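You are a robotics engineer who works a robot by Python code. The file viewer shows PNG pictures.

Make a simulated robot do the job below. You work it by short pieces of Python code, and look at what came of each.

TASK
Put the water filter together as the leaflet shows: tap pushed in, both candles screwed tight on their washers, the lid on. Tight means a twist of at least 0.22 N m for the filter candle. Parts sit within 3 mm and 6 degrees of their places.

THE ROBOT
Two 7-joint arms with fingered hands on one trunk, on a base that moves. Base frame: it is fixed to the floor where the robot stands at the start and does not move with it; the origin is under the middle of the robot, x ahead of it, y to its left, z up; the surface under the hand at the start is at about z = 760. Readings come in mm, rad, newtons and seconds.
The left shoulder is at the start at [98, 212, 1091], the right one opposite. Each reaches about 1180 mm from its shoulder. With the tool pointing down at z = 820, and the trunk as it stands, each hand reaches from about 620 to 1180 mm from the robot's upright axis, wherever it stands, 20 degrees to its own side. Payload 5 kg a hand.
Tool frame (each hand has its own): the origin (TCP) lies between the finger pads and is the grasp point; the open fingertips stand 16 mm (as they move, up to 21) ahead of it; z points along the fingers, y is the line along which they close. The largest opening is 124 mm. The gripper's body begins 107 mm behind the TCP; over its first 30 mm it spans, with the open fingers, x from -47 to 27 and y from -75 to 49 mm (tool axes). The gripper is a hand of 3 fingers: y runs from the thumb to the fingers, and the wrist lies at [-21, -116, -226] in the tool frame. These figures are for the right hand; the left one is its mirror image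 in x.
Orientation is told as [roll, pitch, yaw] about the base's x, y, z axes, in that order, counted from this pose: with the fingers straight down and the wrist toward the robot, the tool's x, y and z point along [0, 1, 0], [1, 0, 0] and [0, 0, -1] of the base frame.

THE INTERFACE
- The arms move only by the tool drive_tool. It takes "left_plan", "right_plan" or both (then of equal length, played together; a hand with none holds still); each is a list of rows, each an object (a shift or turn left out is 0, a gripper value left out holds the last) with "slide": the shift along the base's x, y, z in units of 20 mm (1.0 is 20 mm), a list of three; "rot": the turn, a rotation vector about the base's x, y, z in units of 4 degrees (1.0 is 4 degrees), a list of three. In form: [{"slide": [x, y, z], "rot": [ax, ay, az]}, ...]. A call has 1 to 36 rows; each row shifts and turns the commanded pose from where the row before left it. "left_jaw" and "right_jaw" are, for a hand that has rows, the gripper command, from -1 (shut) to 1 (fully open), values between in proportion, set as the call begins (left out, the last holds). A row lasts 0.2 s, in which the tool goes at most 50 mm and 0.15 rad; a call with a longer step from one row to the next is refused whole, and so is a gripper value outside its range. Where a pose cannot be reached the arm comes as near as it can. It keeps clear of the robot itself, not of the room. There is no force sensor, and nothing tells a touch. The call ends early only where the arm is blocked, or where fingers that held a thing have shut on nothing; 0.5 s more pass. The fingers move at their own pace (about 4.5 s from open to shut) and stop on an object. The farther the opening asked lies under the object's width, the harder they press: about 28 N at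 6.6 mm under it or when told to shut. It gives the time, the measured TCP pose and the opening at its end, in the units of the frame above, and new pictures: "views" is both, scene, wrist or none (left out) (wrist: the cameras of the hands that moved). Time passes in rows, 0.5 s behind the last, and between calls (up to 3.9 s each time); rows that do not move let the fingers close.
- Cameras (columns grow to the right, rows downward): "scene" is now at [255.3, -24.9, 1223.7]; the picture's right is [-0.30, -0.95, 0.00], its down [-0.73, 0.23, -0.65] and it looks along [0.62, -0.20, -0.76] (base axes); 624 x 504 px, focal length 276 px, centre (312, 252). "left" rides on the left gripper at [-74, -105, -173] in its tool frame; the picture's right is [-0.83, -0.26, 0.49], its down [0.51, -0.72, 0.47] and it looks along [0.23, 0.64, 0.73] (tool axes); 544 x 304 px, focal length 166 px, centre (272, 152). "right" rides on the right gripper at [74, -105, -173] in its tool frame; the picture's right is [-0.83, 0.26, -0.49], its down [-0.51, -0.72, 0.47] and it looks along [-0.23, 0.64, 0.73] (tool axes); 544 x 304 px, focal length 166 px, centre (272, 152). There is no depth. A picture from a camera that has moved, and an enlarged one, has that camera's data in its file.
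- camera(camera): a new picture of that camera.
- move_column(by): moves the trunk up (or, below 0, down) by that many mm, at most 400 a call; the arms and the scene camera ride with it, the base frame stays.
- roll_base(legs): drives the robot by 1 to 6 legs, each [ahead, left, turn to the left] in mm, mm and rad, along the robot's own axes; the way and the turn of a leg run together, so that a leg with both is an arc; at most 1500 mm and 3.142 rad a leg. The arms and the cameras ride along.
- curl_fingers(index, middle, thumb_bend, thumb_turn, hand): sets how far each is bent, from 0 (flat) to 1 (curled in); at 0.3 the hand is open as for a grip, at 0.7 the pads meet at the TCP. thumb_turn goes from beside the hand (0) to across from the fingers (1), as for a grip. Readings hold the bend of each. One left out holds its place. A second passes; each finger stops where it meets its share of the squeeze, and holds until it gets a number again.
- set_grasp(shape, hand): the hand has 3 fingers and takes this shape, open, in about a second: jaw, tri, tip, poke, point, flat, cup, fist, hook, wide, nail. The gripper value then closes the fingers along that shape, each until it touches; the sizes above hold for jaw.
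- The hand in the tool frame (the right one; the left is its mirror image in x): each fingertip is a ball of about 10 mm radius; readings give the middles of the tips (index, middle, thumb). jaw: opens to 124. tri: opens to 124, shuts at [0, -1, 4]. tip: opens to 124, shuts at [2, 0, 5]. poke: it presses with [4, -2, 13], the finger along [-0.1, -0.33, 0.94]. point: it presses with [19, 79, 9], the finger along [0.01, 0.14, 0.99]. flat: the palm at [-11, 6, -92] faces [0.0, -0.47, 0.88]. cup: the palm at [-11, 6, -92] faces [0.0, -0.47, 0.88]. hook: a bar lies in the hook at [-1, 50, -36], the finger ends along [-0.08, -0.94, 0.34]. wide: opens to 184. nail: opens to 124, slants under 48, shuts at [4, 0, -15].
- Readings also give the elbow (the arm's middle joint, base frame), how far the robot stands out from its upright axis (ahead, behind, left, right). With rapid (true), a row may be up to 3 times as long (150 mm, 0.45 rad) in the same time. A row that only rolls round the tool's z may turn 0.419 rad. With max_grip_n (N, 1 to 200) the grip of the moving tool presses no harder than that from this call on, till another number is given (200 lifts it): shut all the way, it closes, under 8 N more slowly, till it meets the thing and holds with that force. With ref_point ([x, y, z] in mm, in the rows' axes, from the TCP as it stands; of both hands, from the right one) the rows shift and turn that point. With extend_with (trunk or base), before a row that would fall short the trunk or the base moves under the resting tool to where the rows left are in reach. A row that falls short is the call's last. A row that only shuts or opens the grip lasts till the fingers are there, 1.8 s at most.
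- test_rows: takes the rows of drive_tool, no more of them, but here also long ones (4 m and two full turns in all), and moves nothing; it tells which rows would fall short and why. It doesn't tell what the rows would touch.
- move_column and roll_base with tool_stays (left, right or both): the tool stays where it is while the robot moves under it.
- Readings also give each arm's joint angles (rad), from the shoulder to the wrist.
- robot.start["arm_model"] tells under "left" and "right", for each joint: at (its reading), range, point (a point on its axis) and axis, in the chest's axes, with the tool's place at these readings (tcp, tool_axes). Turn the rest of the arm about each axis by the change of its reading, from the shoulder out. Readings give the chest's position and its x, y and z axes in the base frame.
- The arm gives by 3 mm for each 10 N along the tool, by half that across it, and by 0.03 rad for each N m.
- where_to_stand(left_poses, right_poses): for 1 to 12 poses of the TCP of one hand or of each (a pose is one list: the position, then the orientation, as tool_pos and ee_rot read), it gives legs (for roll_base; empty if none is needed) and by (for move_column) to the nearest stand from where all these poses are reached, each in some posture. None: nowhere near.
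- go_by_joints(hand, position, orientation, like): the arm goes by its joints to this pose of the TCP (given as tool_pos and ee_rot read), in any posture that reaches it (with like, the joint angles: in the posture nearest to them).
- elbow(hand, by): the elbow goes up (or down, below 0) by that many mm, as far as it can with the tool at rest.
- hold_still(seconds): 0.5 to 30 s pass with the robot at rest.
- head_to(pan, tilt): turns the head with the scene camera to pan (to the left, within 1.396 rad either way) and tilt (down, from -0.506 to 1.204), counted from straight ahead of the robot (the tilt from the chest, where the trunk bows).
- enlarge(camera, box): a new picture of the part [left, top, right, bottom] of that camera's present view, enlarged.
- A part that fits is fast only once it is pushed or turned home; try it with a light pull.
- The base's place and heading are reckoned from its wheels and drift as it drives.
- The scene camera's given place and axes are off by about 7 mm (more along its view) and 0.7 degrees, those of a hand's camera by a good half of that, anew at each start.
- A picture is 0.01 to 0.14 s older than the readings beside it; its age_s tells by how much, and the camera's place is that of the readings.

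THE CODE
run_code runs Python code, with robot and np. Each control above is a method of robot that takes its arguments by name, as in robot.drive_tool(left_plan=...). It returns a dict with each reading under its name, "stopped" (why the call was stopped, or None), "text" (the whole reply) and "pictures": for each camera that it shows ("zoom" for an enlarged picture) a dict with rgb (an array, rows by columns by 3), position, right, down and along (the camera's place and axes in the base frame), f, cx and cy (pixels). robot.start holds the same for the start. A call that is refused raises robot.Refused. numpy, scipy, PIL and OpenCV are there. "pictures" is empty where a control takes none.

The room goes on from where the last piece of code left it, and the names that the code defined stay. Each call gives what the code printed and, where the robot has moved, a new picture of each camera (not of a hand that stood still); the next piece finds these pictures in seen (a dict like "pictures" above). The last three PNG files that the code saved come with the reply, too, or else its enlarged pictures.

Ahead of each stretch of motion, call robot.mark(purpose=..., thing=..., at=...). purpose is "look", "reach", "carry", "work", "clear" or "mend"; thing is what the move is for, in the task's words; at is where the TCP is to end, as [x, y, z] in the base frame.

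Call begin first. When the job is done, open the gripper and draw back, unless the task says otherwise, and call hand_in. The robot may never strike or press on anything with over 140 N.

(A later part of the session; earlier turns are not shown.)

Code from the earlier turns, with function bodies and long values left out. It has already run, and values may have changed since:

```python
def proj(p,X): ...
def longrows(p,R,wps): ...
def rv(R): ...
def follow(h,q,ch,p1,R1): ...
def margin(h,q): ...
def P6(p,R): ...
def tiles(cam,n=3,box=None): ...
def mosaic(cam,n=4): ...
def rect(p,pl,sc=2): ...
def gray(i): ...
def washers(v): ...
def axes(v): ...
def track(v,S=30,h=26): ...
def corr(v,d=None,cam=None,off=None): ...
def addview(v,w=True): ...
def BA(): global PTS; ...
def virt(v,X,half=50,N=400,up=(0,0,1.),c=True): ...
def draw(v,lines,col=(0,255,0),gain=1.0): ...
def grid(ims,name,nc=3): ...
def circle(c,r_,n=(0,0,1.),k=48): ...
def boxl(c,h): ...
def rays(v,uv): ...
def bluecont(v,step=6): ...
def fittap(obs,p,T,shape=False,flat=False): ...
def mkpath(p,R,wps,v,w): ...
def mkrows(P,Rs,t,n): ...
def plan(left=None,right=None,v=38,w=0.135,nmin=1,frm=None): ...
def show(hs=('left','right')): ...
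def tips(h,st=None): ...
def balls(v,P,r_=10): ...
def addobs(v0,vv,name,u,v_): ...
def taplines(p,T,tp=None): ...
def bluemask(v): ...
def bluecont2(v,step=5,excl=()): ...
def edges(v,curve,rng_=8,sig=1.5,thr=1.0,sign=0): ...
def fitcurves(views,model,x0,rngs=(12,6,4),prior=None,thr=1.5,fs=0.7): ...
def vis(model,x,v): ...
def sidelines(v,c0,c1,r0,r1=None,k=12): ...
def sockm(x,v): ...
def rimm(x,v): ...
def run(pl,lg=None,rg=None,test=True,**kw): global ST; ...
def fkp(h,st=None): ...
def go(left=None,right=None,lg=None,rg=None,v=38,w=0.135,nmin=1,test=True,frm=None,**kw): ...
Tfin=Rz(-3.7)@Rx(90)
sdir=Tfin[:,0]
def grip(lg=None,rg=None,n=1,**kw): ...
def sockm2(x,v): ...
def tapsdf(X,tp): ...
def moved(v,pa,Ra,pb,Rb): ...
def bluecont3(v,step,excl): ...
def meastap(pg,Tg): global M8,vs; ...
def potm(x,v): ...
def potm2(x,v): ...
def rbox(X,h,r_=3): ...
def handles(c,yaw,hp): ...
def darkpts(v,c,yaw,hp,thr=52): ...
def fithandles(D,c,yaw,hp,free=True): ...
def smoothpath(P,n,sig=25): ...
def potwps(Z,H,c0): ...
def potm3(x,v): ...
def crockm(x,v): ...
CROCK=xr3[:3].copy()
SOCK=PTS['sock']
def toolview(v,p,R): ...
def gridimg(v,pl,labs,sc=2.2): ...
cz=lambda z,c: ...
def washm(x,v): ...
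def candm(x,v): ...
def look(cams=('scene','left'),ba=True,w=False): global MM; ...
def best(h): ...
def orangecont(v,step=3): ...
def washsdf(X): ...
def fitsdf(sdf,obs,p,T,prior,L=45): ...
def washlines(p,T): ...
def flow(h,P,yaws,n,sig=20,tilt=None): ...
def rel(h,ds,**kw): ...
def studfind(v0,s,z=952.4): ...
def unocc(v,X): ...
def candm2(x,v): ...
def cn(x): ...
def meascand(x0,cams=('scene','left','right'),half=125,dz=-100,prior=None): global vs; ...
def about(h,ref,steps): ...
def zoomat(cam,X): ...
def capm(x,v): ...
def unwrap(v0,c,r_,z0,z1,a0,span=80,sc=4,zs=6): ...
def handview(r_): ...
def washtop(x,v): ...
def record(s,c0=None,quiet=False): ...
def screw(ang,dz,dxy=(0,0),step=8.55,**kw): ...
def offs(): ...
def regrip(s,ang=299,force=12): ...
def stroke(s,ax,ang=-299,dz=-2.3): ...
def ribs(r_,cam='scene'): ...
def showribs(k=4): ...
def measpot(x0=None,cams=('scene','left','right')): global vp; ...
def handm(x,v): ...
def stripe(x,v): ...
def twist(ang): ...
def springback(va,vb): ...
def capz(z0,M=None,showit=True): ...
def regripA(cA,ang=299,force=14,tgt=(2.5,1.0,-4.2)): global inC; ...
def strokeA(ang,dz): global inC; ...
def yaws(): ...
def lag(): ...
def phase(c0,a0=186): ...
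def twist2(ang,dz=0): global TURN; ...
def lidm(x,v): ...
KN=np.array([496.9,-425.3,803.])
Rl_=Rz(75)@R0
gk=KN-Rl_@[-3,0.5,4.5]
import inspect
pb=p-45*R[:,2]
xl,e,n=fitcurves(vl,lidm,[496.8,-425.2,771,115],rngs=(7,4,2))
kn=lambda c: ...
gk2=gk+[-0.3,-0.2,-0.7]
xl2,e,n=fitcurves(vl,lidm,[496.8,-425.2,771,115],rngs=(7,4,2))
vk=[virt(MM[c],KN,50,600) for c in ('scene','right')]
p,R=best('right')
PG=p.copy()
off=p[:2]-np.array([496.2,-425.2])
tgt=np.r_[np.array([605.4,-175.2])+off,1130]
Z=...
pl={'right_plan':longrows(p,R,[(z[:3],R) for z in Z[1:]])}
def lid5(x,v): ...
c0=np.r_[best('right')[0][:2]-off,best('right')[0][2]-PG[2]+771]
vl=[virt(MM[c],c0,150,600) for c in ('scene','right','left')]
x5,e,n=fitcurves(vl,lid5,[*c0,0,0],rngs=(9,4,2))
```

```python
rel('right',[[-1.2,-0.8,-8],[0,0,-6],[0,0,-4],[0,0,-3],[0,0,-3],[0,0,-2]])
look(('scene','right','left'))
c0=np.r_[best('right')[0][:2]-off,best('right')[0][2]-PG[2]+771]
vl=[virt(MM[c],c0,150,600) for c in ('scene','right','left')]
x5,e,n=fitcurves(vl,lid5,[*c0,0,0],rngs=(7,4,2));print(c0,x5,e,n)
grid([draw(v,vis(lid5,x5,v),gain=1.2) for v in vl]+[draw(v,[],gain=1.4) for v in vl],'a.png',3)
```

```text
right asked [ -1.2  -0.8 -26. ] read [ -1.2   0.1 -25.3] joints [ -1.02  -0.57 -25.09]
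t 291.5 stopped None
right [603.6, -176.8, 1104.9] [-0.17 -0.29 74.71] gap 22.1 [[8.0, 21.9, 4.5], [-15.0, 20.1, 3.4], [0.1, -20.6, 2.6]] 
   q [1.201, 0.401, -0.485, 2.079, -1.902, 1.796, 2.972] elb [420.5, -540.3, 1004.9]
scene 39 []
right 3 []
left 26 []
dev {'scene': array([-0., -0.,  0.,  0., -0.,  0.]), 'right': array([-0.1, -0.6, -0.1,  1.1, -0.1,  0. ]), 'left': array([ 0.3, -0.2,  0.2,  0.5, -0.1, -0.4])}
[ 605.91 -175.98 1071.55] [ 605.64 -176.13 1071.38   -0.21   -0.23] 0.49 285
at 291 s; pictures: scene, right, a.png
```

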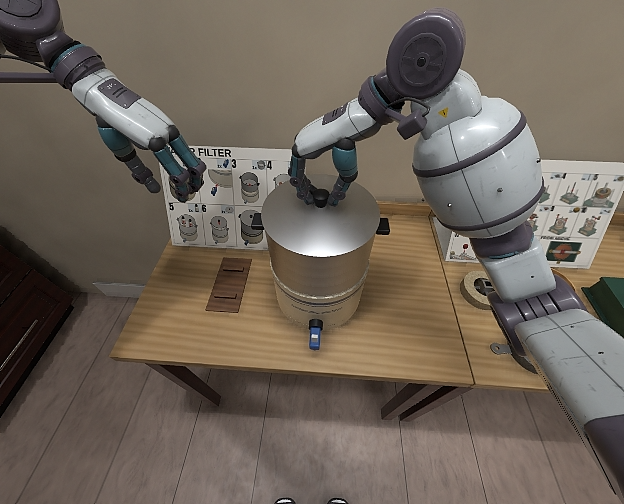

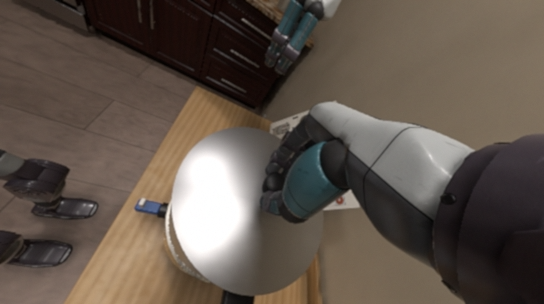

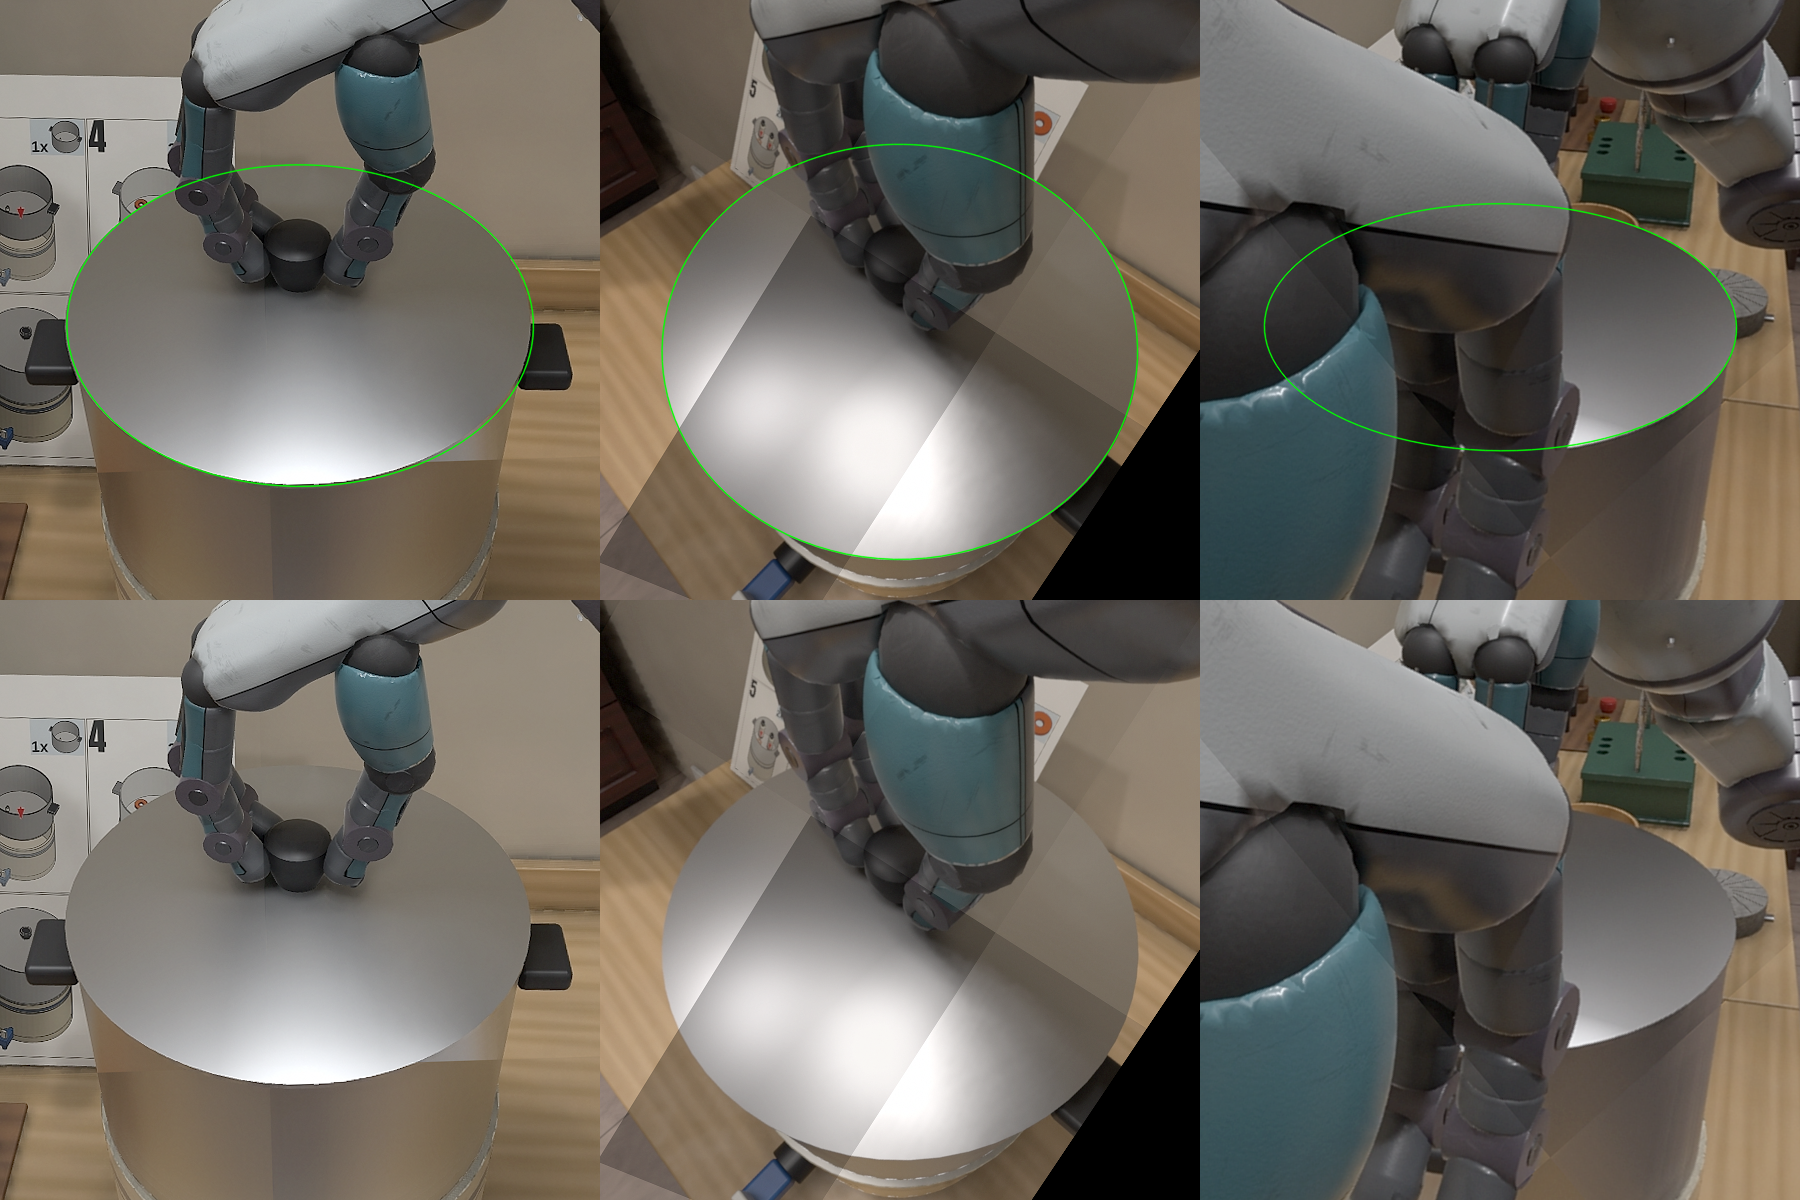

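```python
robot.mark(purpose='work',thing='lid',at=[603.6,-176.8,1101])
rel('right',[[0,0,-3],[0,0,-3]])
look(('scene','right','left'))
vl=[virt(MM[c],c0,150,600) for c in ('scene','right','left')]
x5,e,n=fitcurves(vl,lid5,[*c0,0,0],rngs=(7,4,2));print(c0,x5,e,n)
grid([draw(v,vis(lid5,x5,v),gain=1.2) for v in vl]+[draw(v,[],gain=1.4) for v in vl],'a.png',3)
```

```text
right asked [ 0.  0. -6.] read [-0.7 -0.5 -1.2] joints [-0.9   1.44 -2.58]
t 292.1 stopped None
right [602.9, -177.3, 1103.7] [-0.23 -0.4  74.71] gap 22.7 [[8.0, 21.9, 4.5], [-15.0, 20.1, 3.4], [0.1, -20.6, 2.6]] 
   q [1.196, 0.403, -0.485, 2.082, -1.904, 1.791, 2.972] elb [417.5, -542.9, 1003.2]
scene 39 []
right 2 []
left 26 []
dev {'scene': array([ 0. ,  0.1, -0.1,  0. , -0.1,  0.1]), 'right': array([ 0.1,  0.1,  0. , -0.1,  0.2,  0.1]), 'left': array([-0.1, -0. ,  0.4,  0.5, -0.4, -0.1])}
[ 605.91 -175.98 1071.55] [ 605.4  -175.57 1071.26   -0.04   -0.07] 0.4 285
at 292 s; pictures: scene, a.png
```

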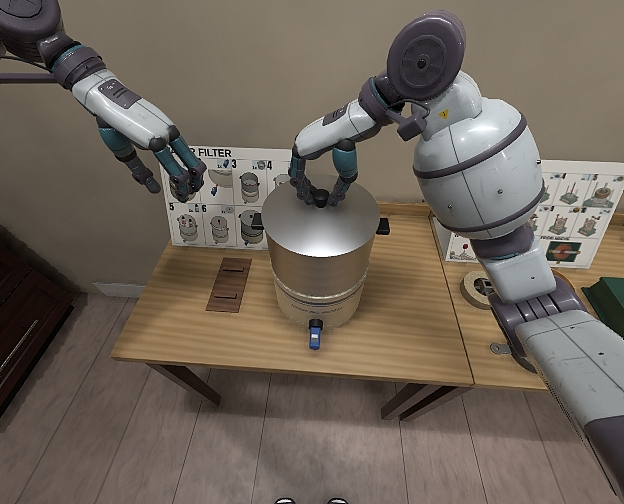

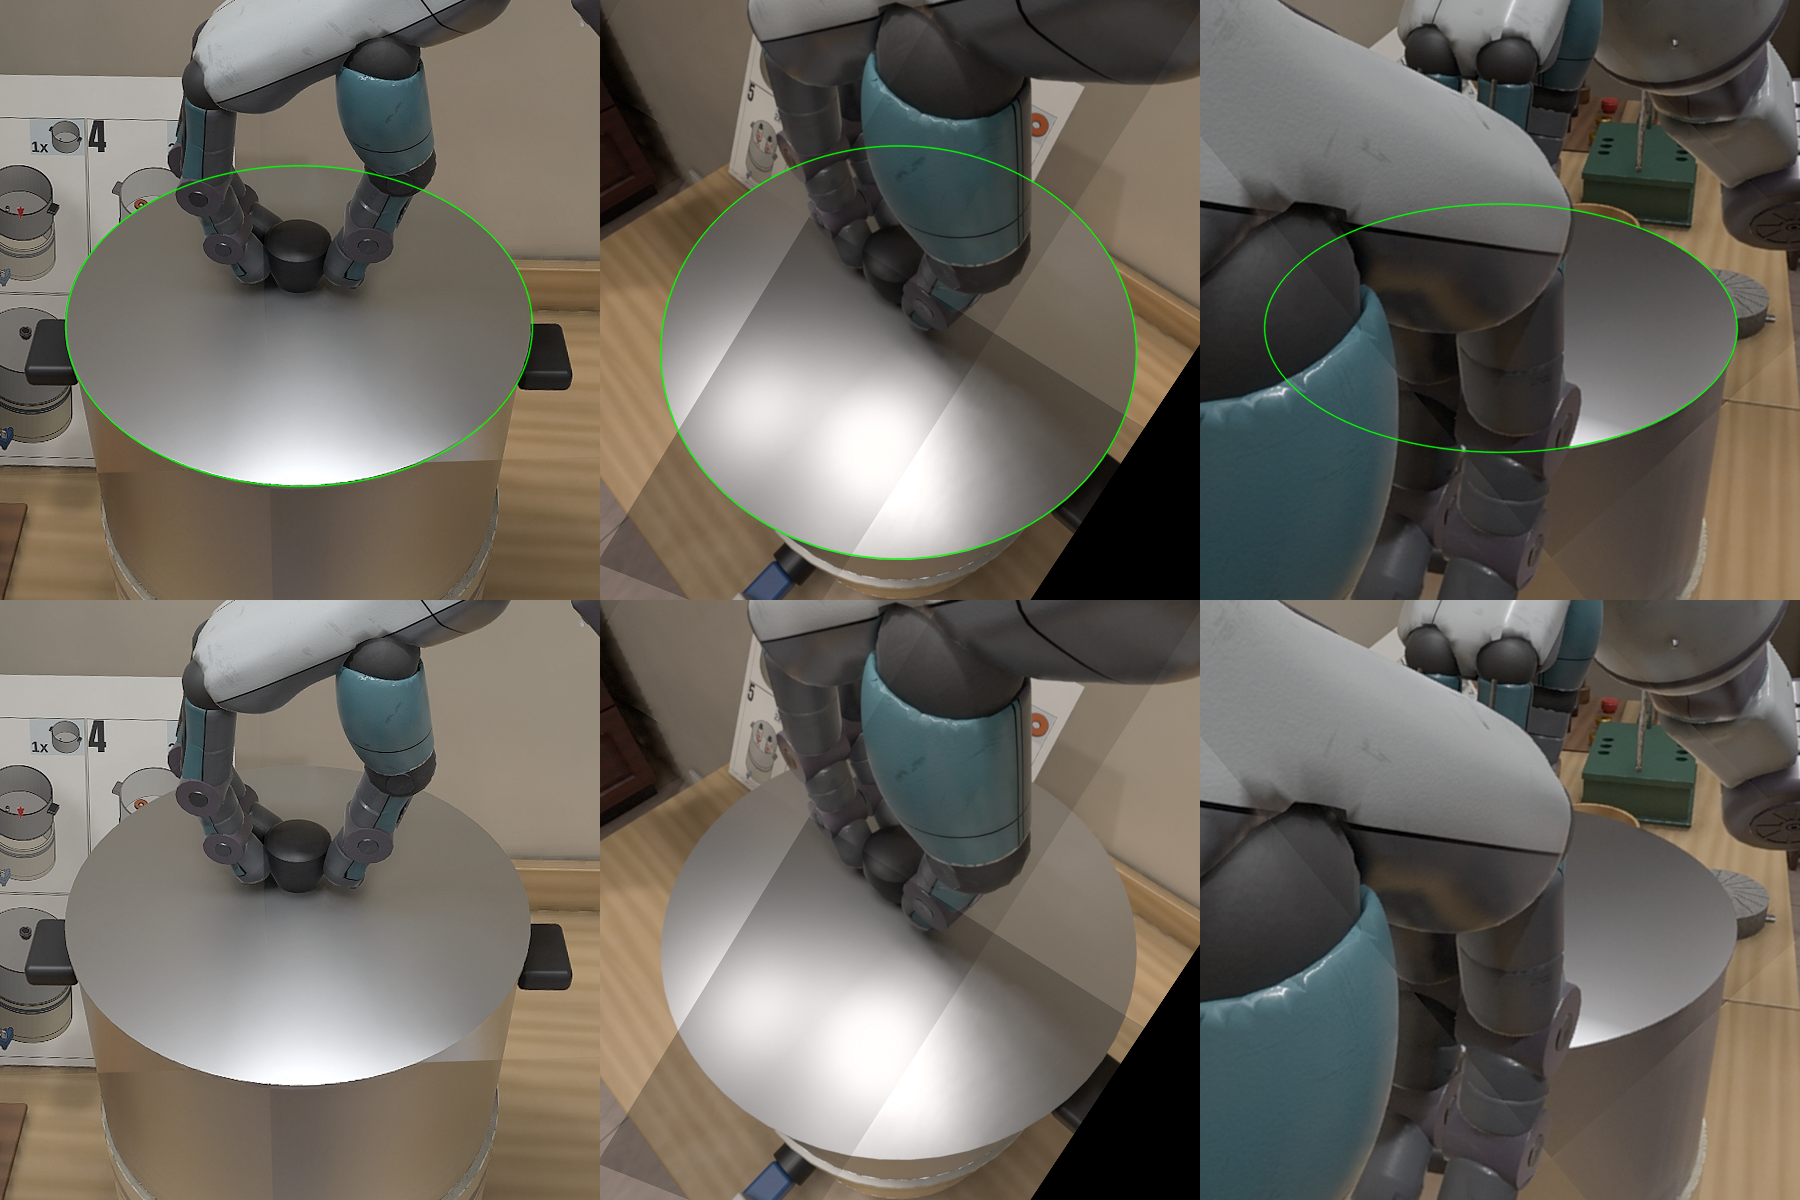

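```python
robot.mark(purpose='clear',thing='lid',at=[540,-380,1160])
rel('right',[[0,0,5],[0,0,0],[0,0,0],[0,0,0]],rg=50)
p,R=best('right')
go(right=[(p+[0,0,48],None),(np.array([540,-380,1160.]),None)])
look(('scene','right','left'))
vl=[virt(MM[c],c0,150,600) for c in ('scene','right','left')]
x5,e,n=fitcurves(vl,lid5,[*c0,0,0],rngs=(7,4,2));print(c0,x5,e,n)
vt=[virt(MM[c],SOCK-sdir*10,70,600) for c in ('scene','right','left')]
grid([draw(v,vis(lid5,x5,v),gain=1.2) for v in vl]+[draw(v,taplines(SOCK-sdir*22,Tfin),gain=1.4) for v in vt],'a.png',3)
vw=[virt(MM[c],CROCK,230,700) for c in ('scene','right')]
grid([draw(v,[circle(np.r_[605.6,-175.1,930.4],113,k=120)],gain=1.3) for v in vw],'b.png',2)
```

```text
right asked [0. 0. 5.] read [-1.6  0.8 -0.8] joints [-0.23 -0.03 -1.13]
t 293.4 stopped None
right [601.3, -176.5, 1102.9] [-0.23 -0.17 74.89] gap 46.5 [[8.0, 35.3, 5.0], [-15.4, 34.9, 4.6], [0.6, -35.1, 3.5]] 
   q [1.197, 0.403, -0.487, 2.082, -1.904, 1.794, 2.974] elb [417.5, -542.9, 1003.2]
right asked [ -61.3 -203.5   57.1] read [ -58.8 -202.8   58.2] joints [ -61.67 -202.94   57.37]
t 295.5 stopped None
right [542.5, -379.3, 1161.1] [-0.34 -0.23 74.89] gap 49.5 [[7.6, 33.8, 5.0], [-15.6, 34.1, 4.6], [-0.6, -36.5, 3.8]] 
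   q [1.133, 0.902, -0.264, 2.19, -1.45, 1.693, 2.855] elb [301.8, -741.0, 1091.2]
scene 40 []
right 8 []
left 26 []
dev {'scene': array([ 0.1,  0. , -0.2, -0. , -0. ,  0. ]), 'right': array([ 0.1,  0.2,  0.2, -0.4,  0.3,  0.3]), 'left': array([-0.9, -0.9, -0.6,  0.5, -0.9,  0.6])}
[ 605.91 -175.98 1071.55] [ 605.52 -175.03 1071.31    0.1    -0.05] 0.26 271
at 295 s; pictures: scene, right, a.png, b.png
```

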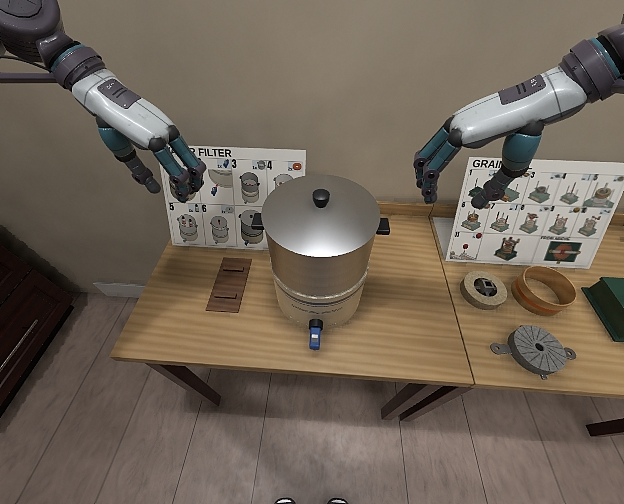

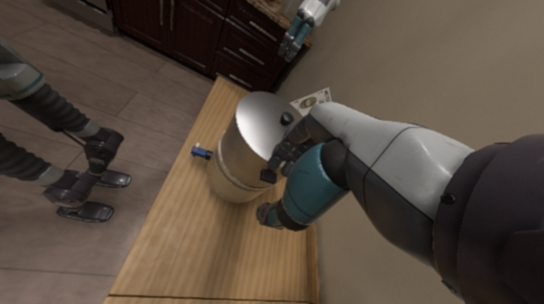

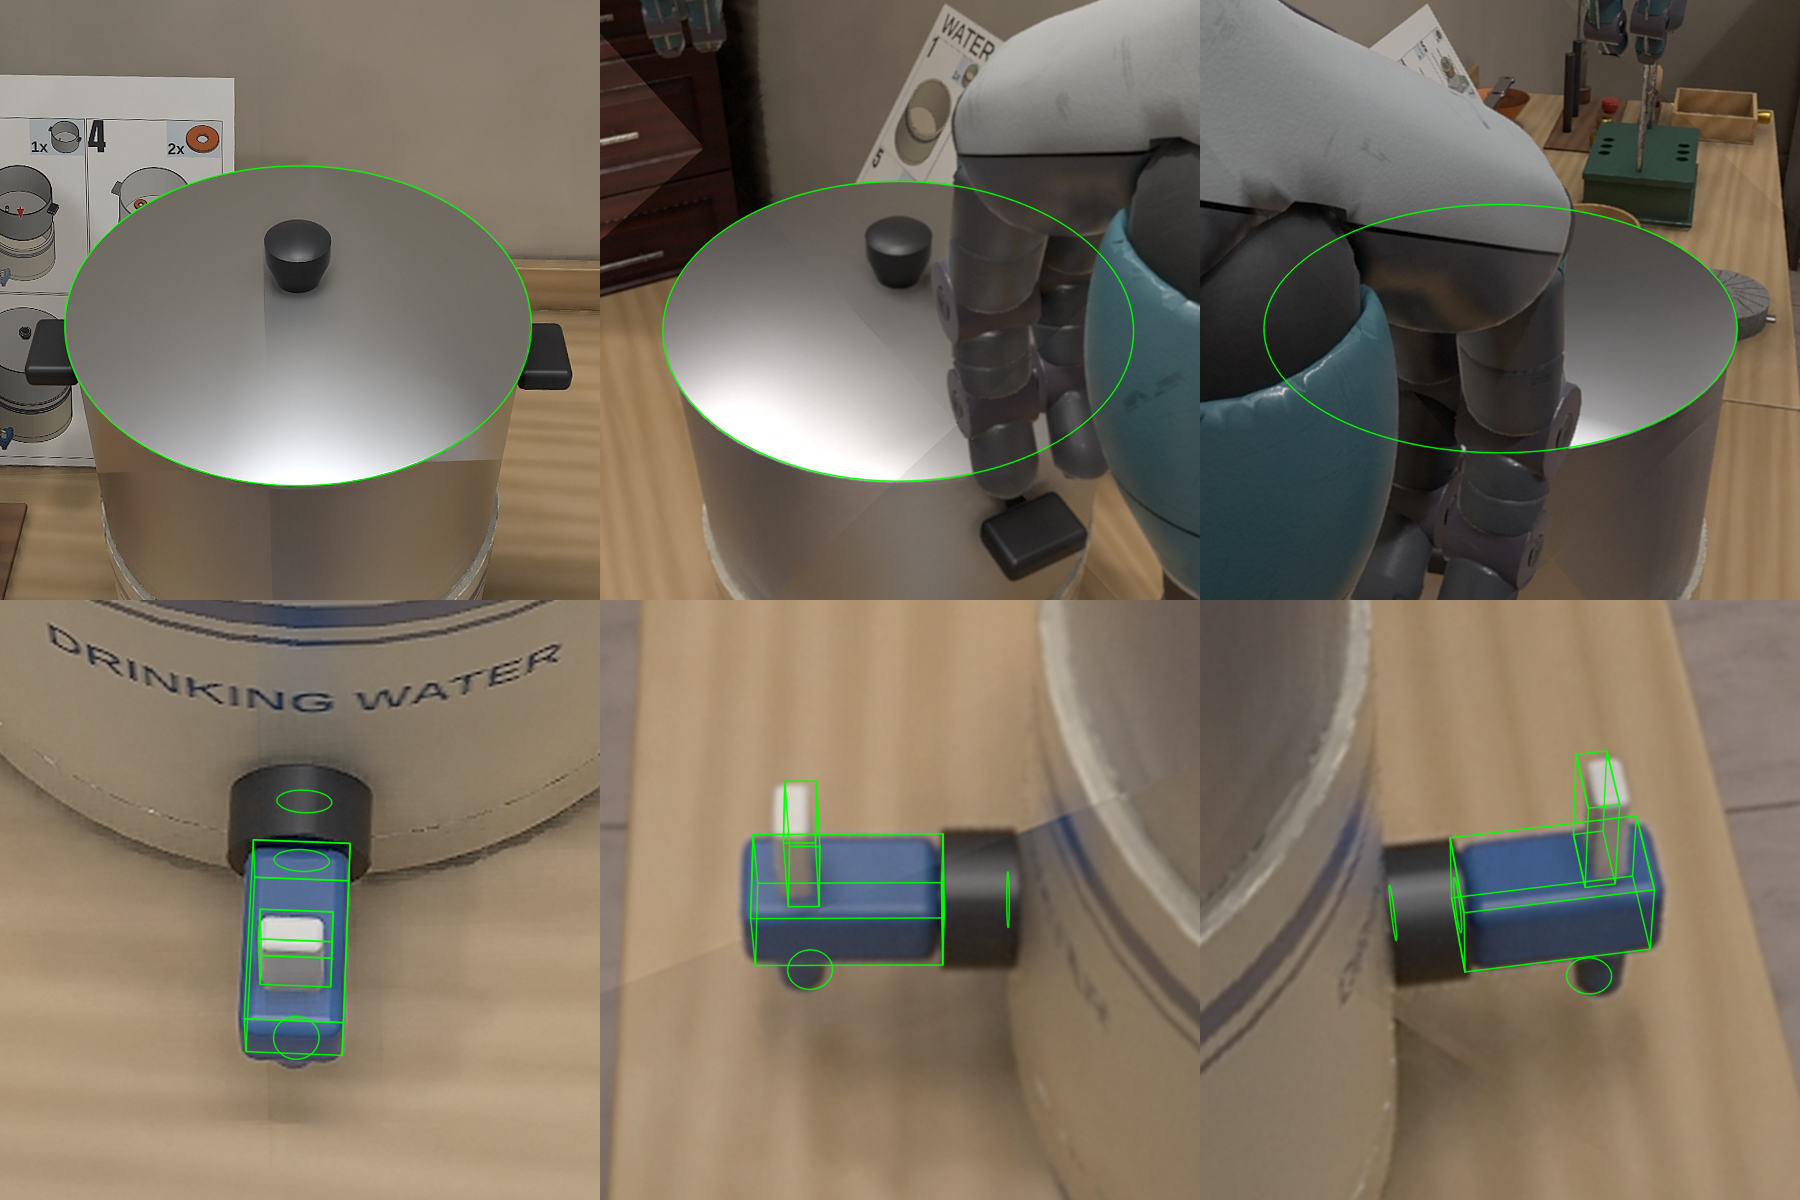

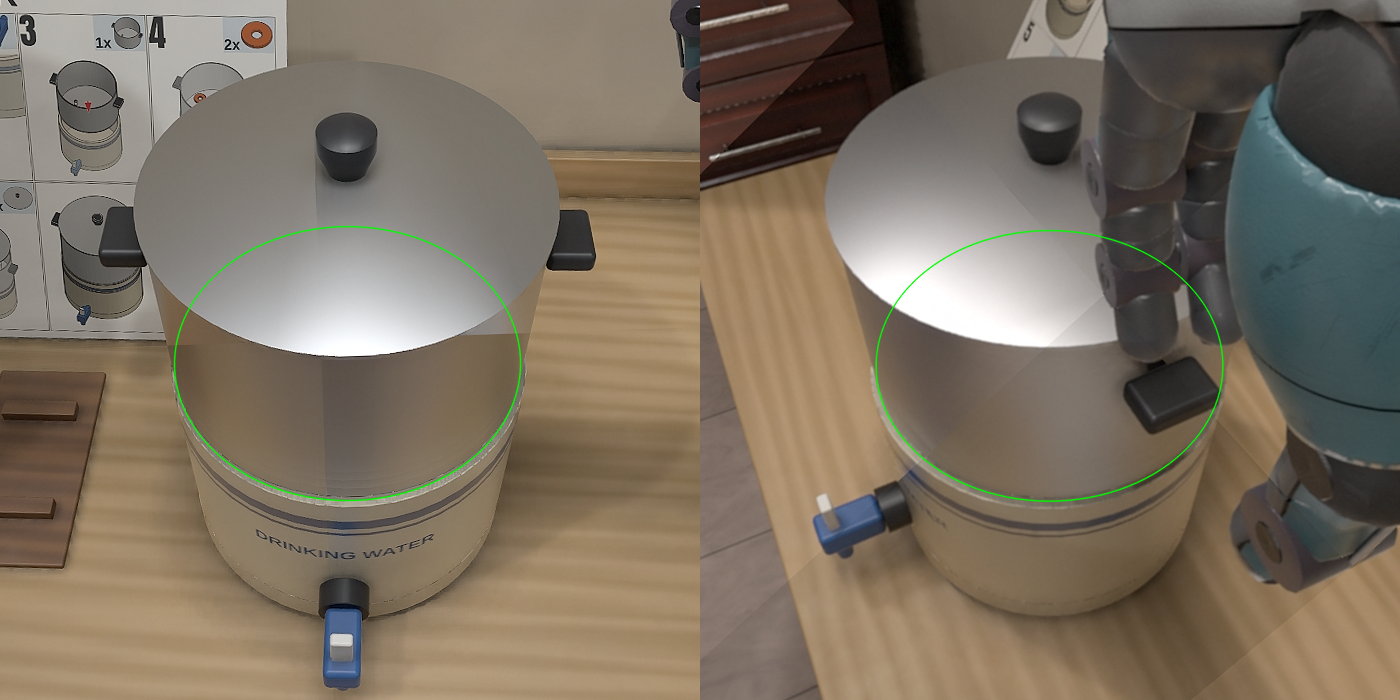

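```python
ims=[]
for c in ('right','left','scene'):
    v=robot.camera(camera=c)['pictures'][c]
    q=proj(v,SOCK-sdir*0);H,W=v['rgb'].shape[:2]
    w,h=W/7,H/7
    acc=[]
    for k in range(3):
        z=robot.enlarge(camera=c,box=[int(q[0]-w/2),int(q[1]-h/2),int(q[0]+w/2),int(q[1]+h/2)])['pictures']['zoom'];acc.append(z['rgb'].astype(float))
    z['rgb']=np.mean(acc,0).astype(np.uint8)
    ims.append(draw(virt(z,SOCK,45,600,c=False),[],gain=1.6))
grid(ims,'a.png',3)
print(SOCK,sdir);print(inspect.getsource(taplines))
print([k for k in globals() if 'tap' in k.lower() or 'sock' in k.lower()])
```

```text
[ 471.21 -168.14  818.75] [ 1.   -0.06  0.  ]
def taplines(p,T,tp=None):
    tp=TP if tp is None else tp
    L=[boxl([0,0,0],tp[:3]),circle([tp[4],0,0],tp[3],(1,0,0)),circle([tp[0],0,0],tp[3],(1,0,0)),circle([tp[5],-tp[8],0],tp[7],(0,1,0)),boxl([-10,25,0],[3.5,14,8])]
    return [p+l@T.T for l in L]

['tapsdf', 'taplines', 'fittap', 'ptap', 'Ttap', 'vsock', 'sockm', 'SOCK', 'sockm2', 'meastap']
at 295 s; pictures: a.png
```

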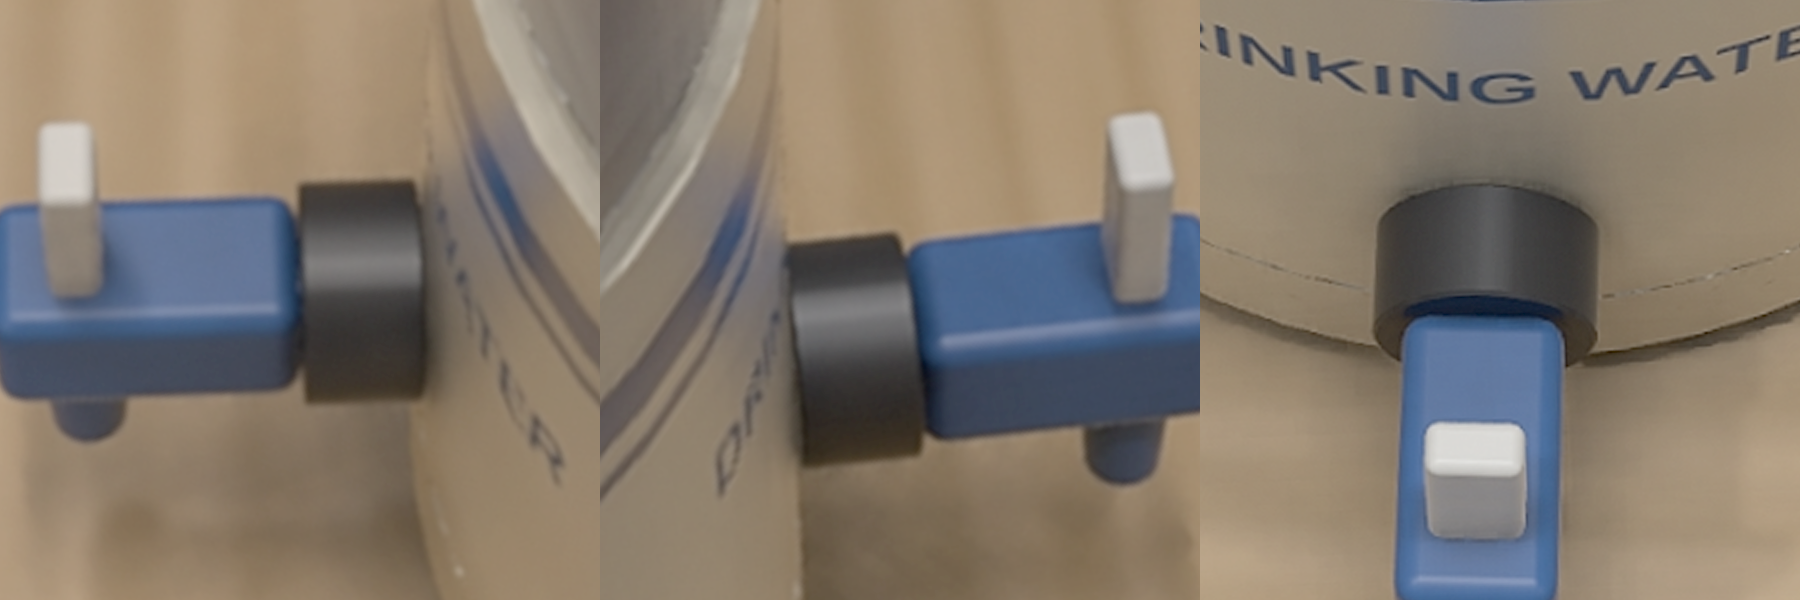

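Request:
hand_in()

```text
Handed in.
```

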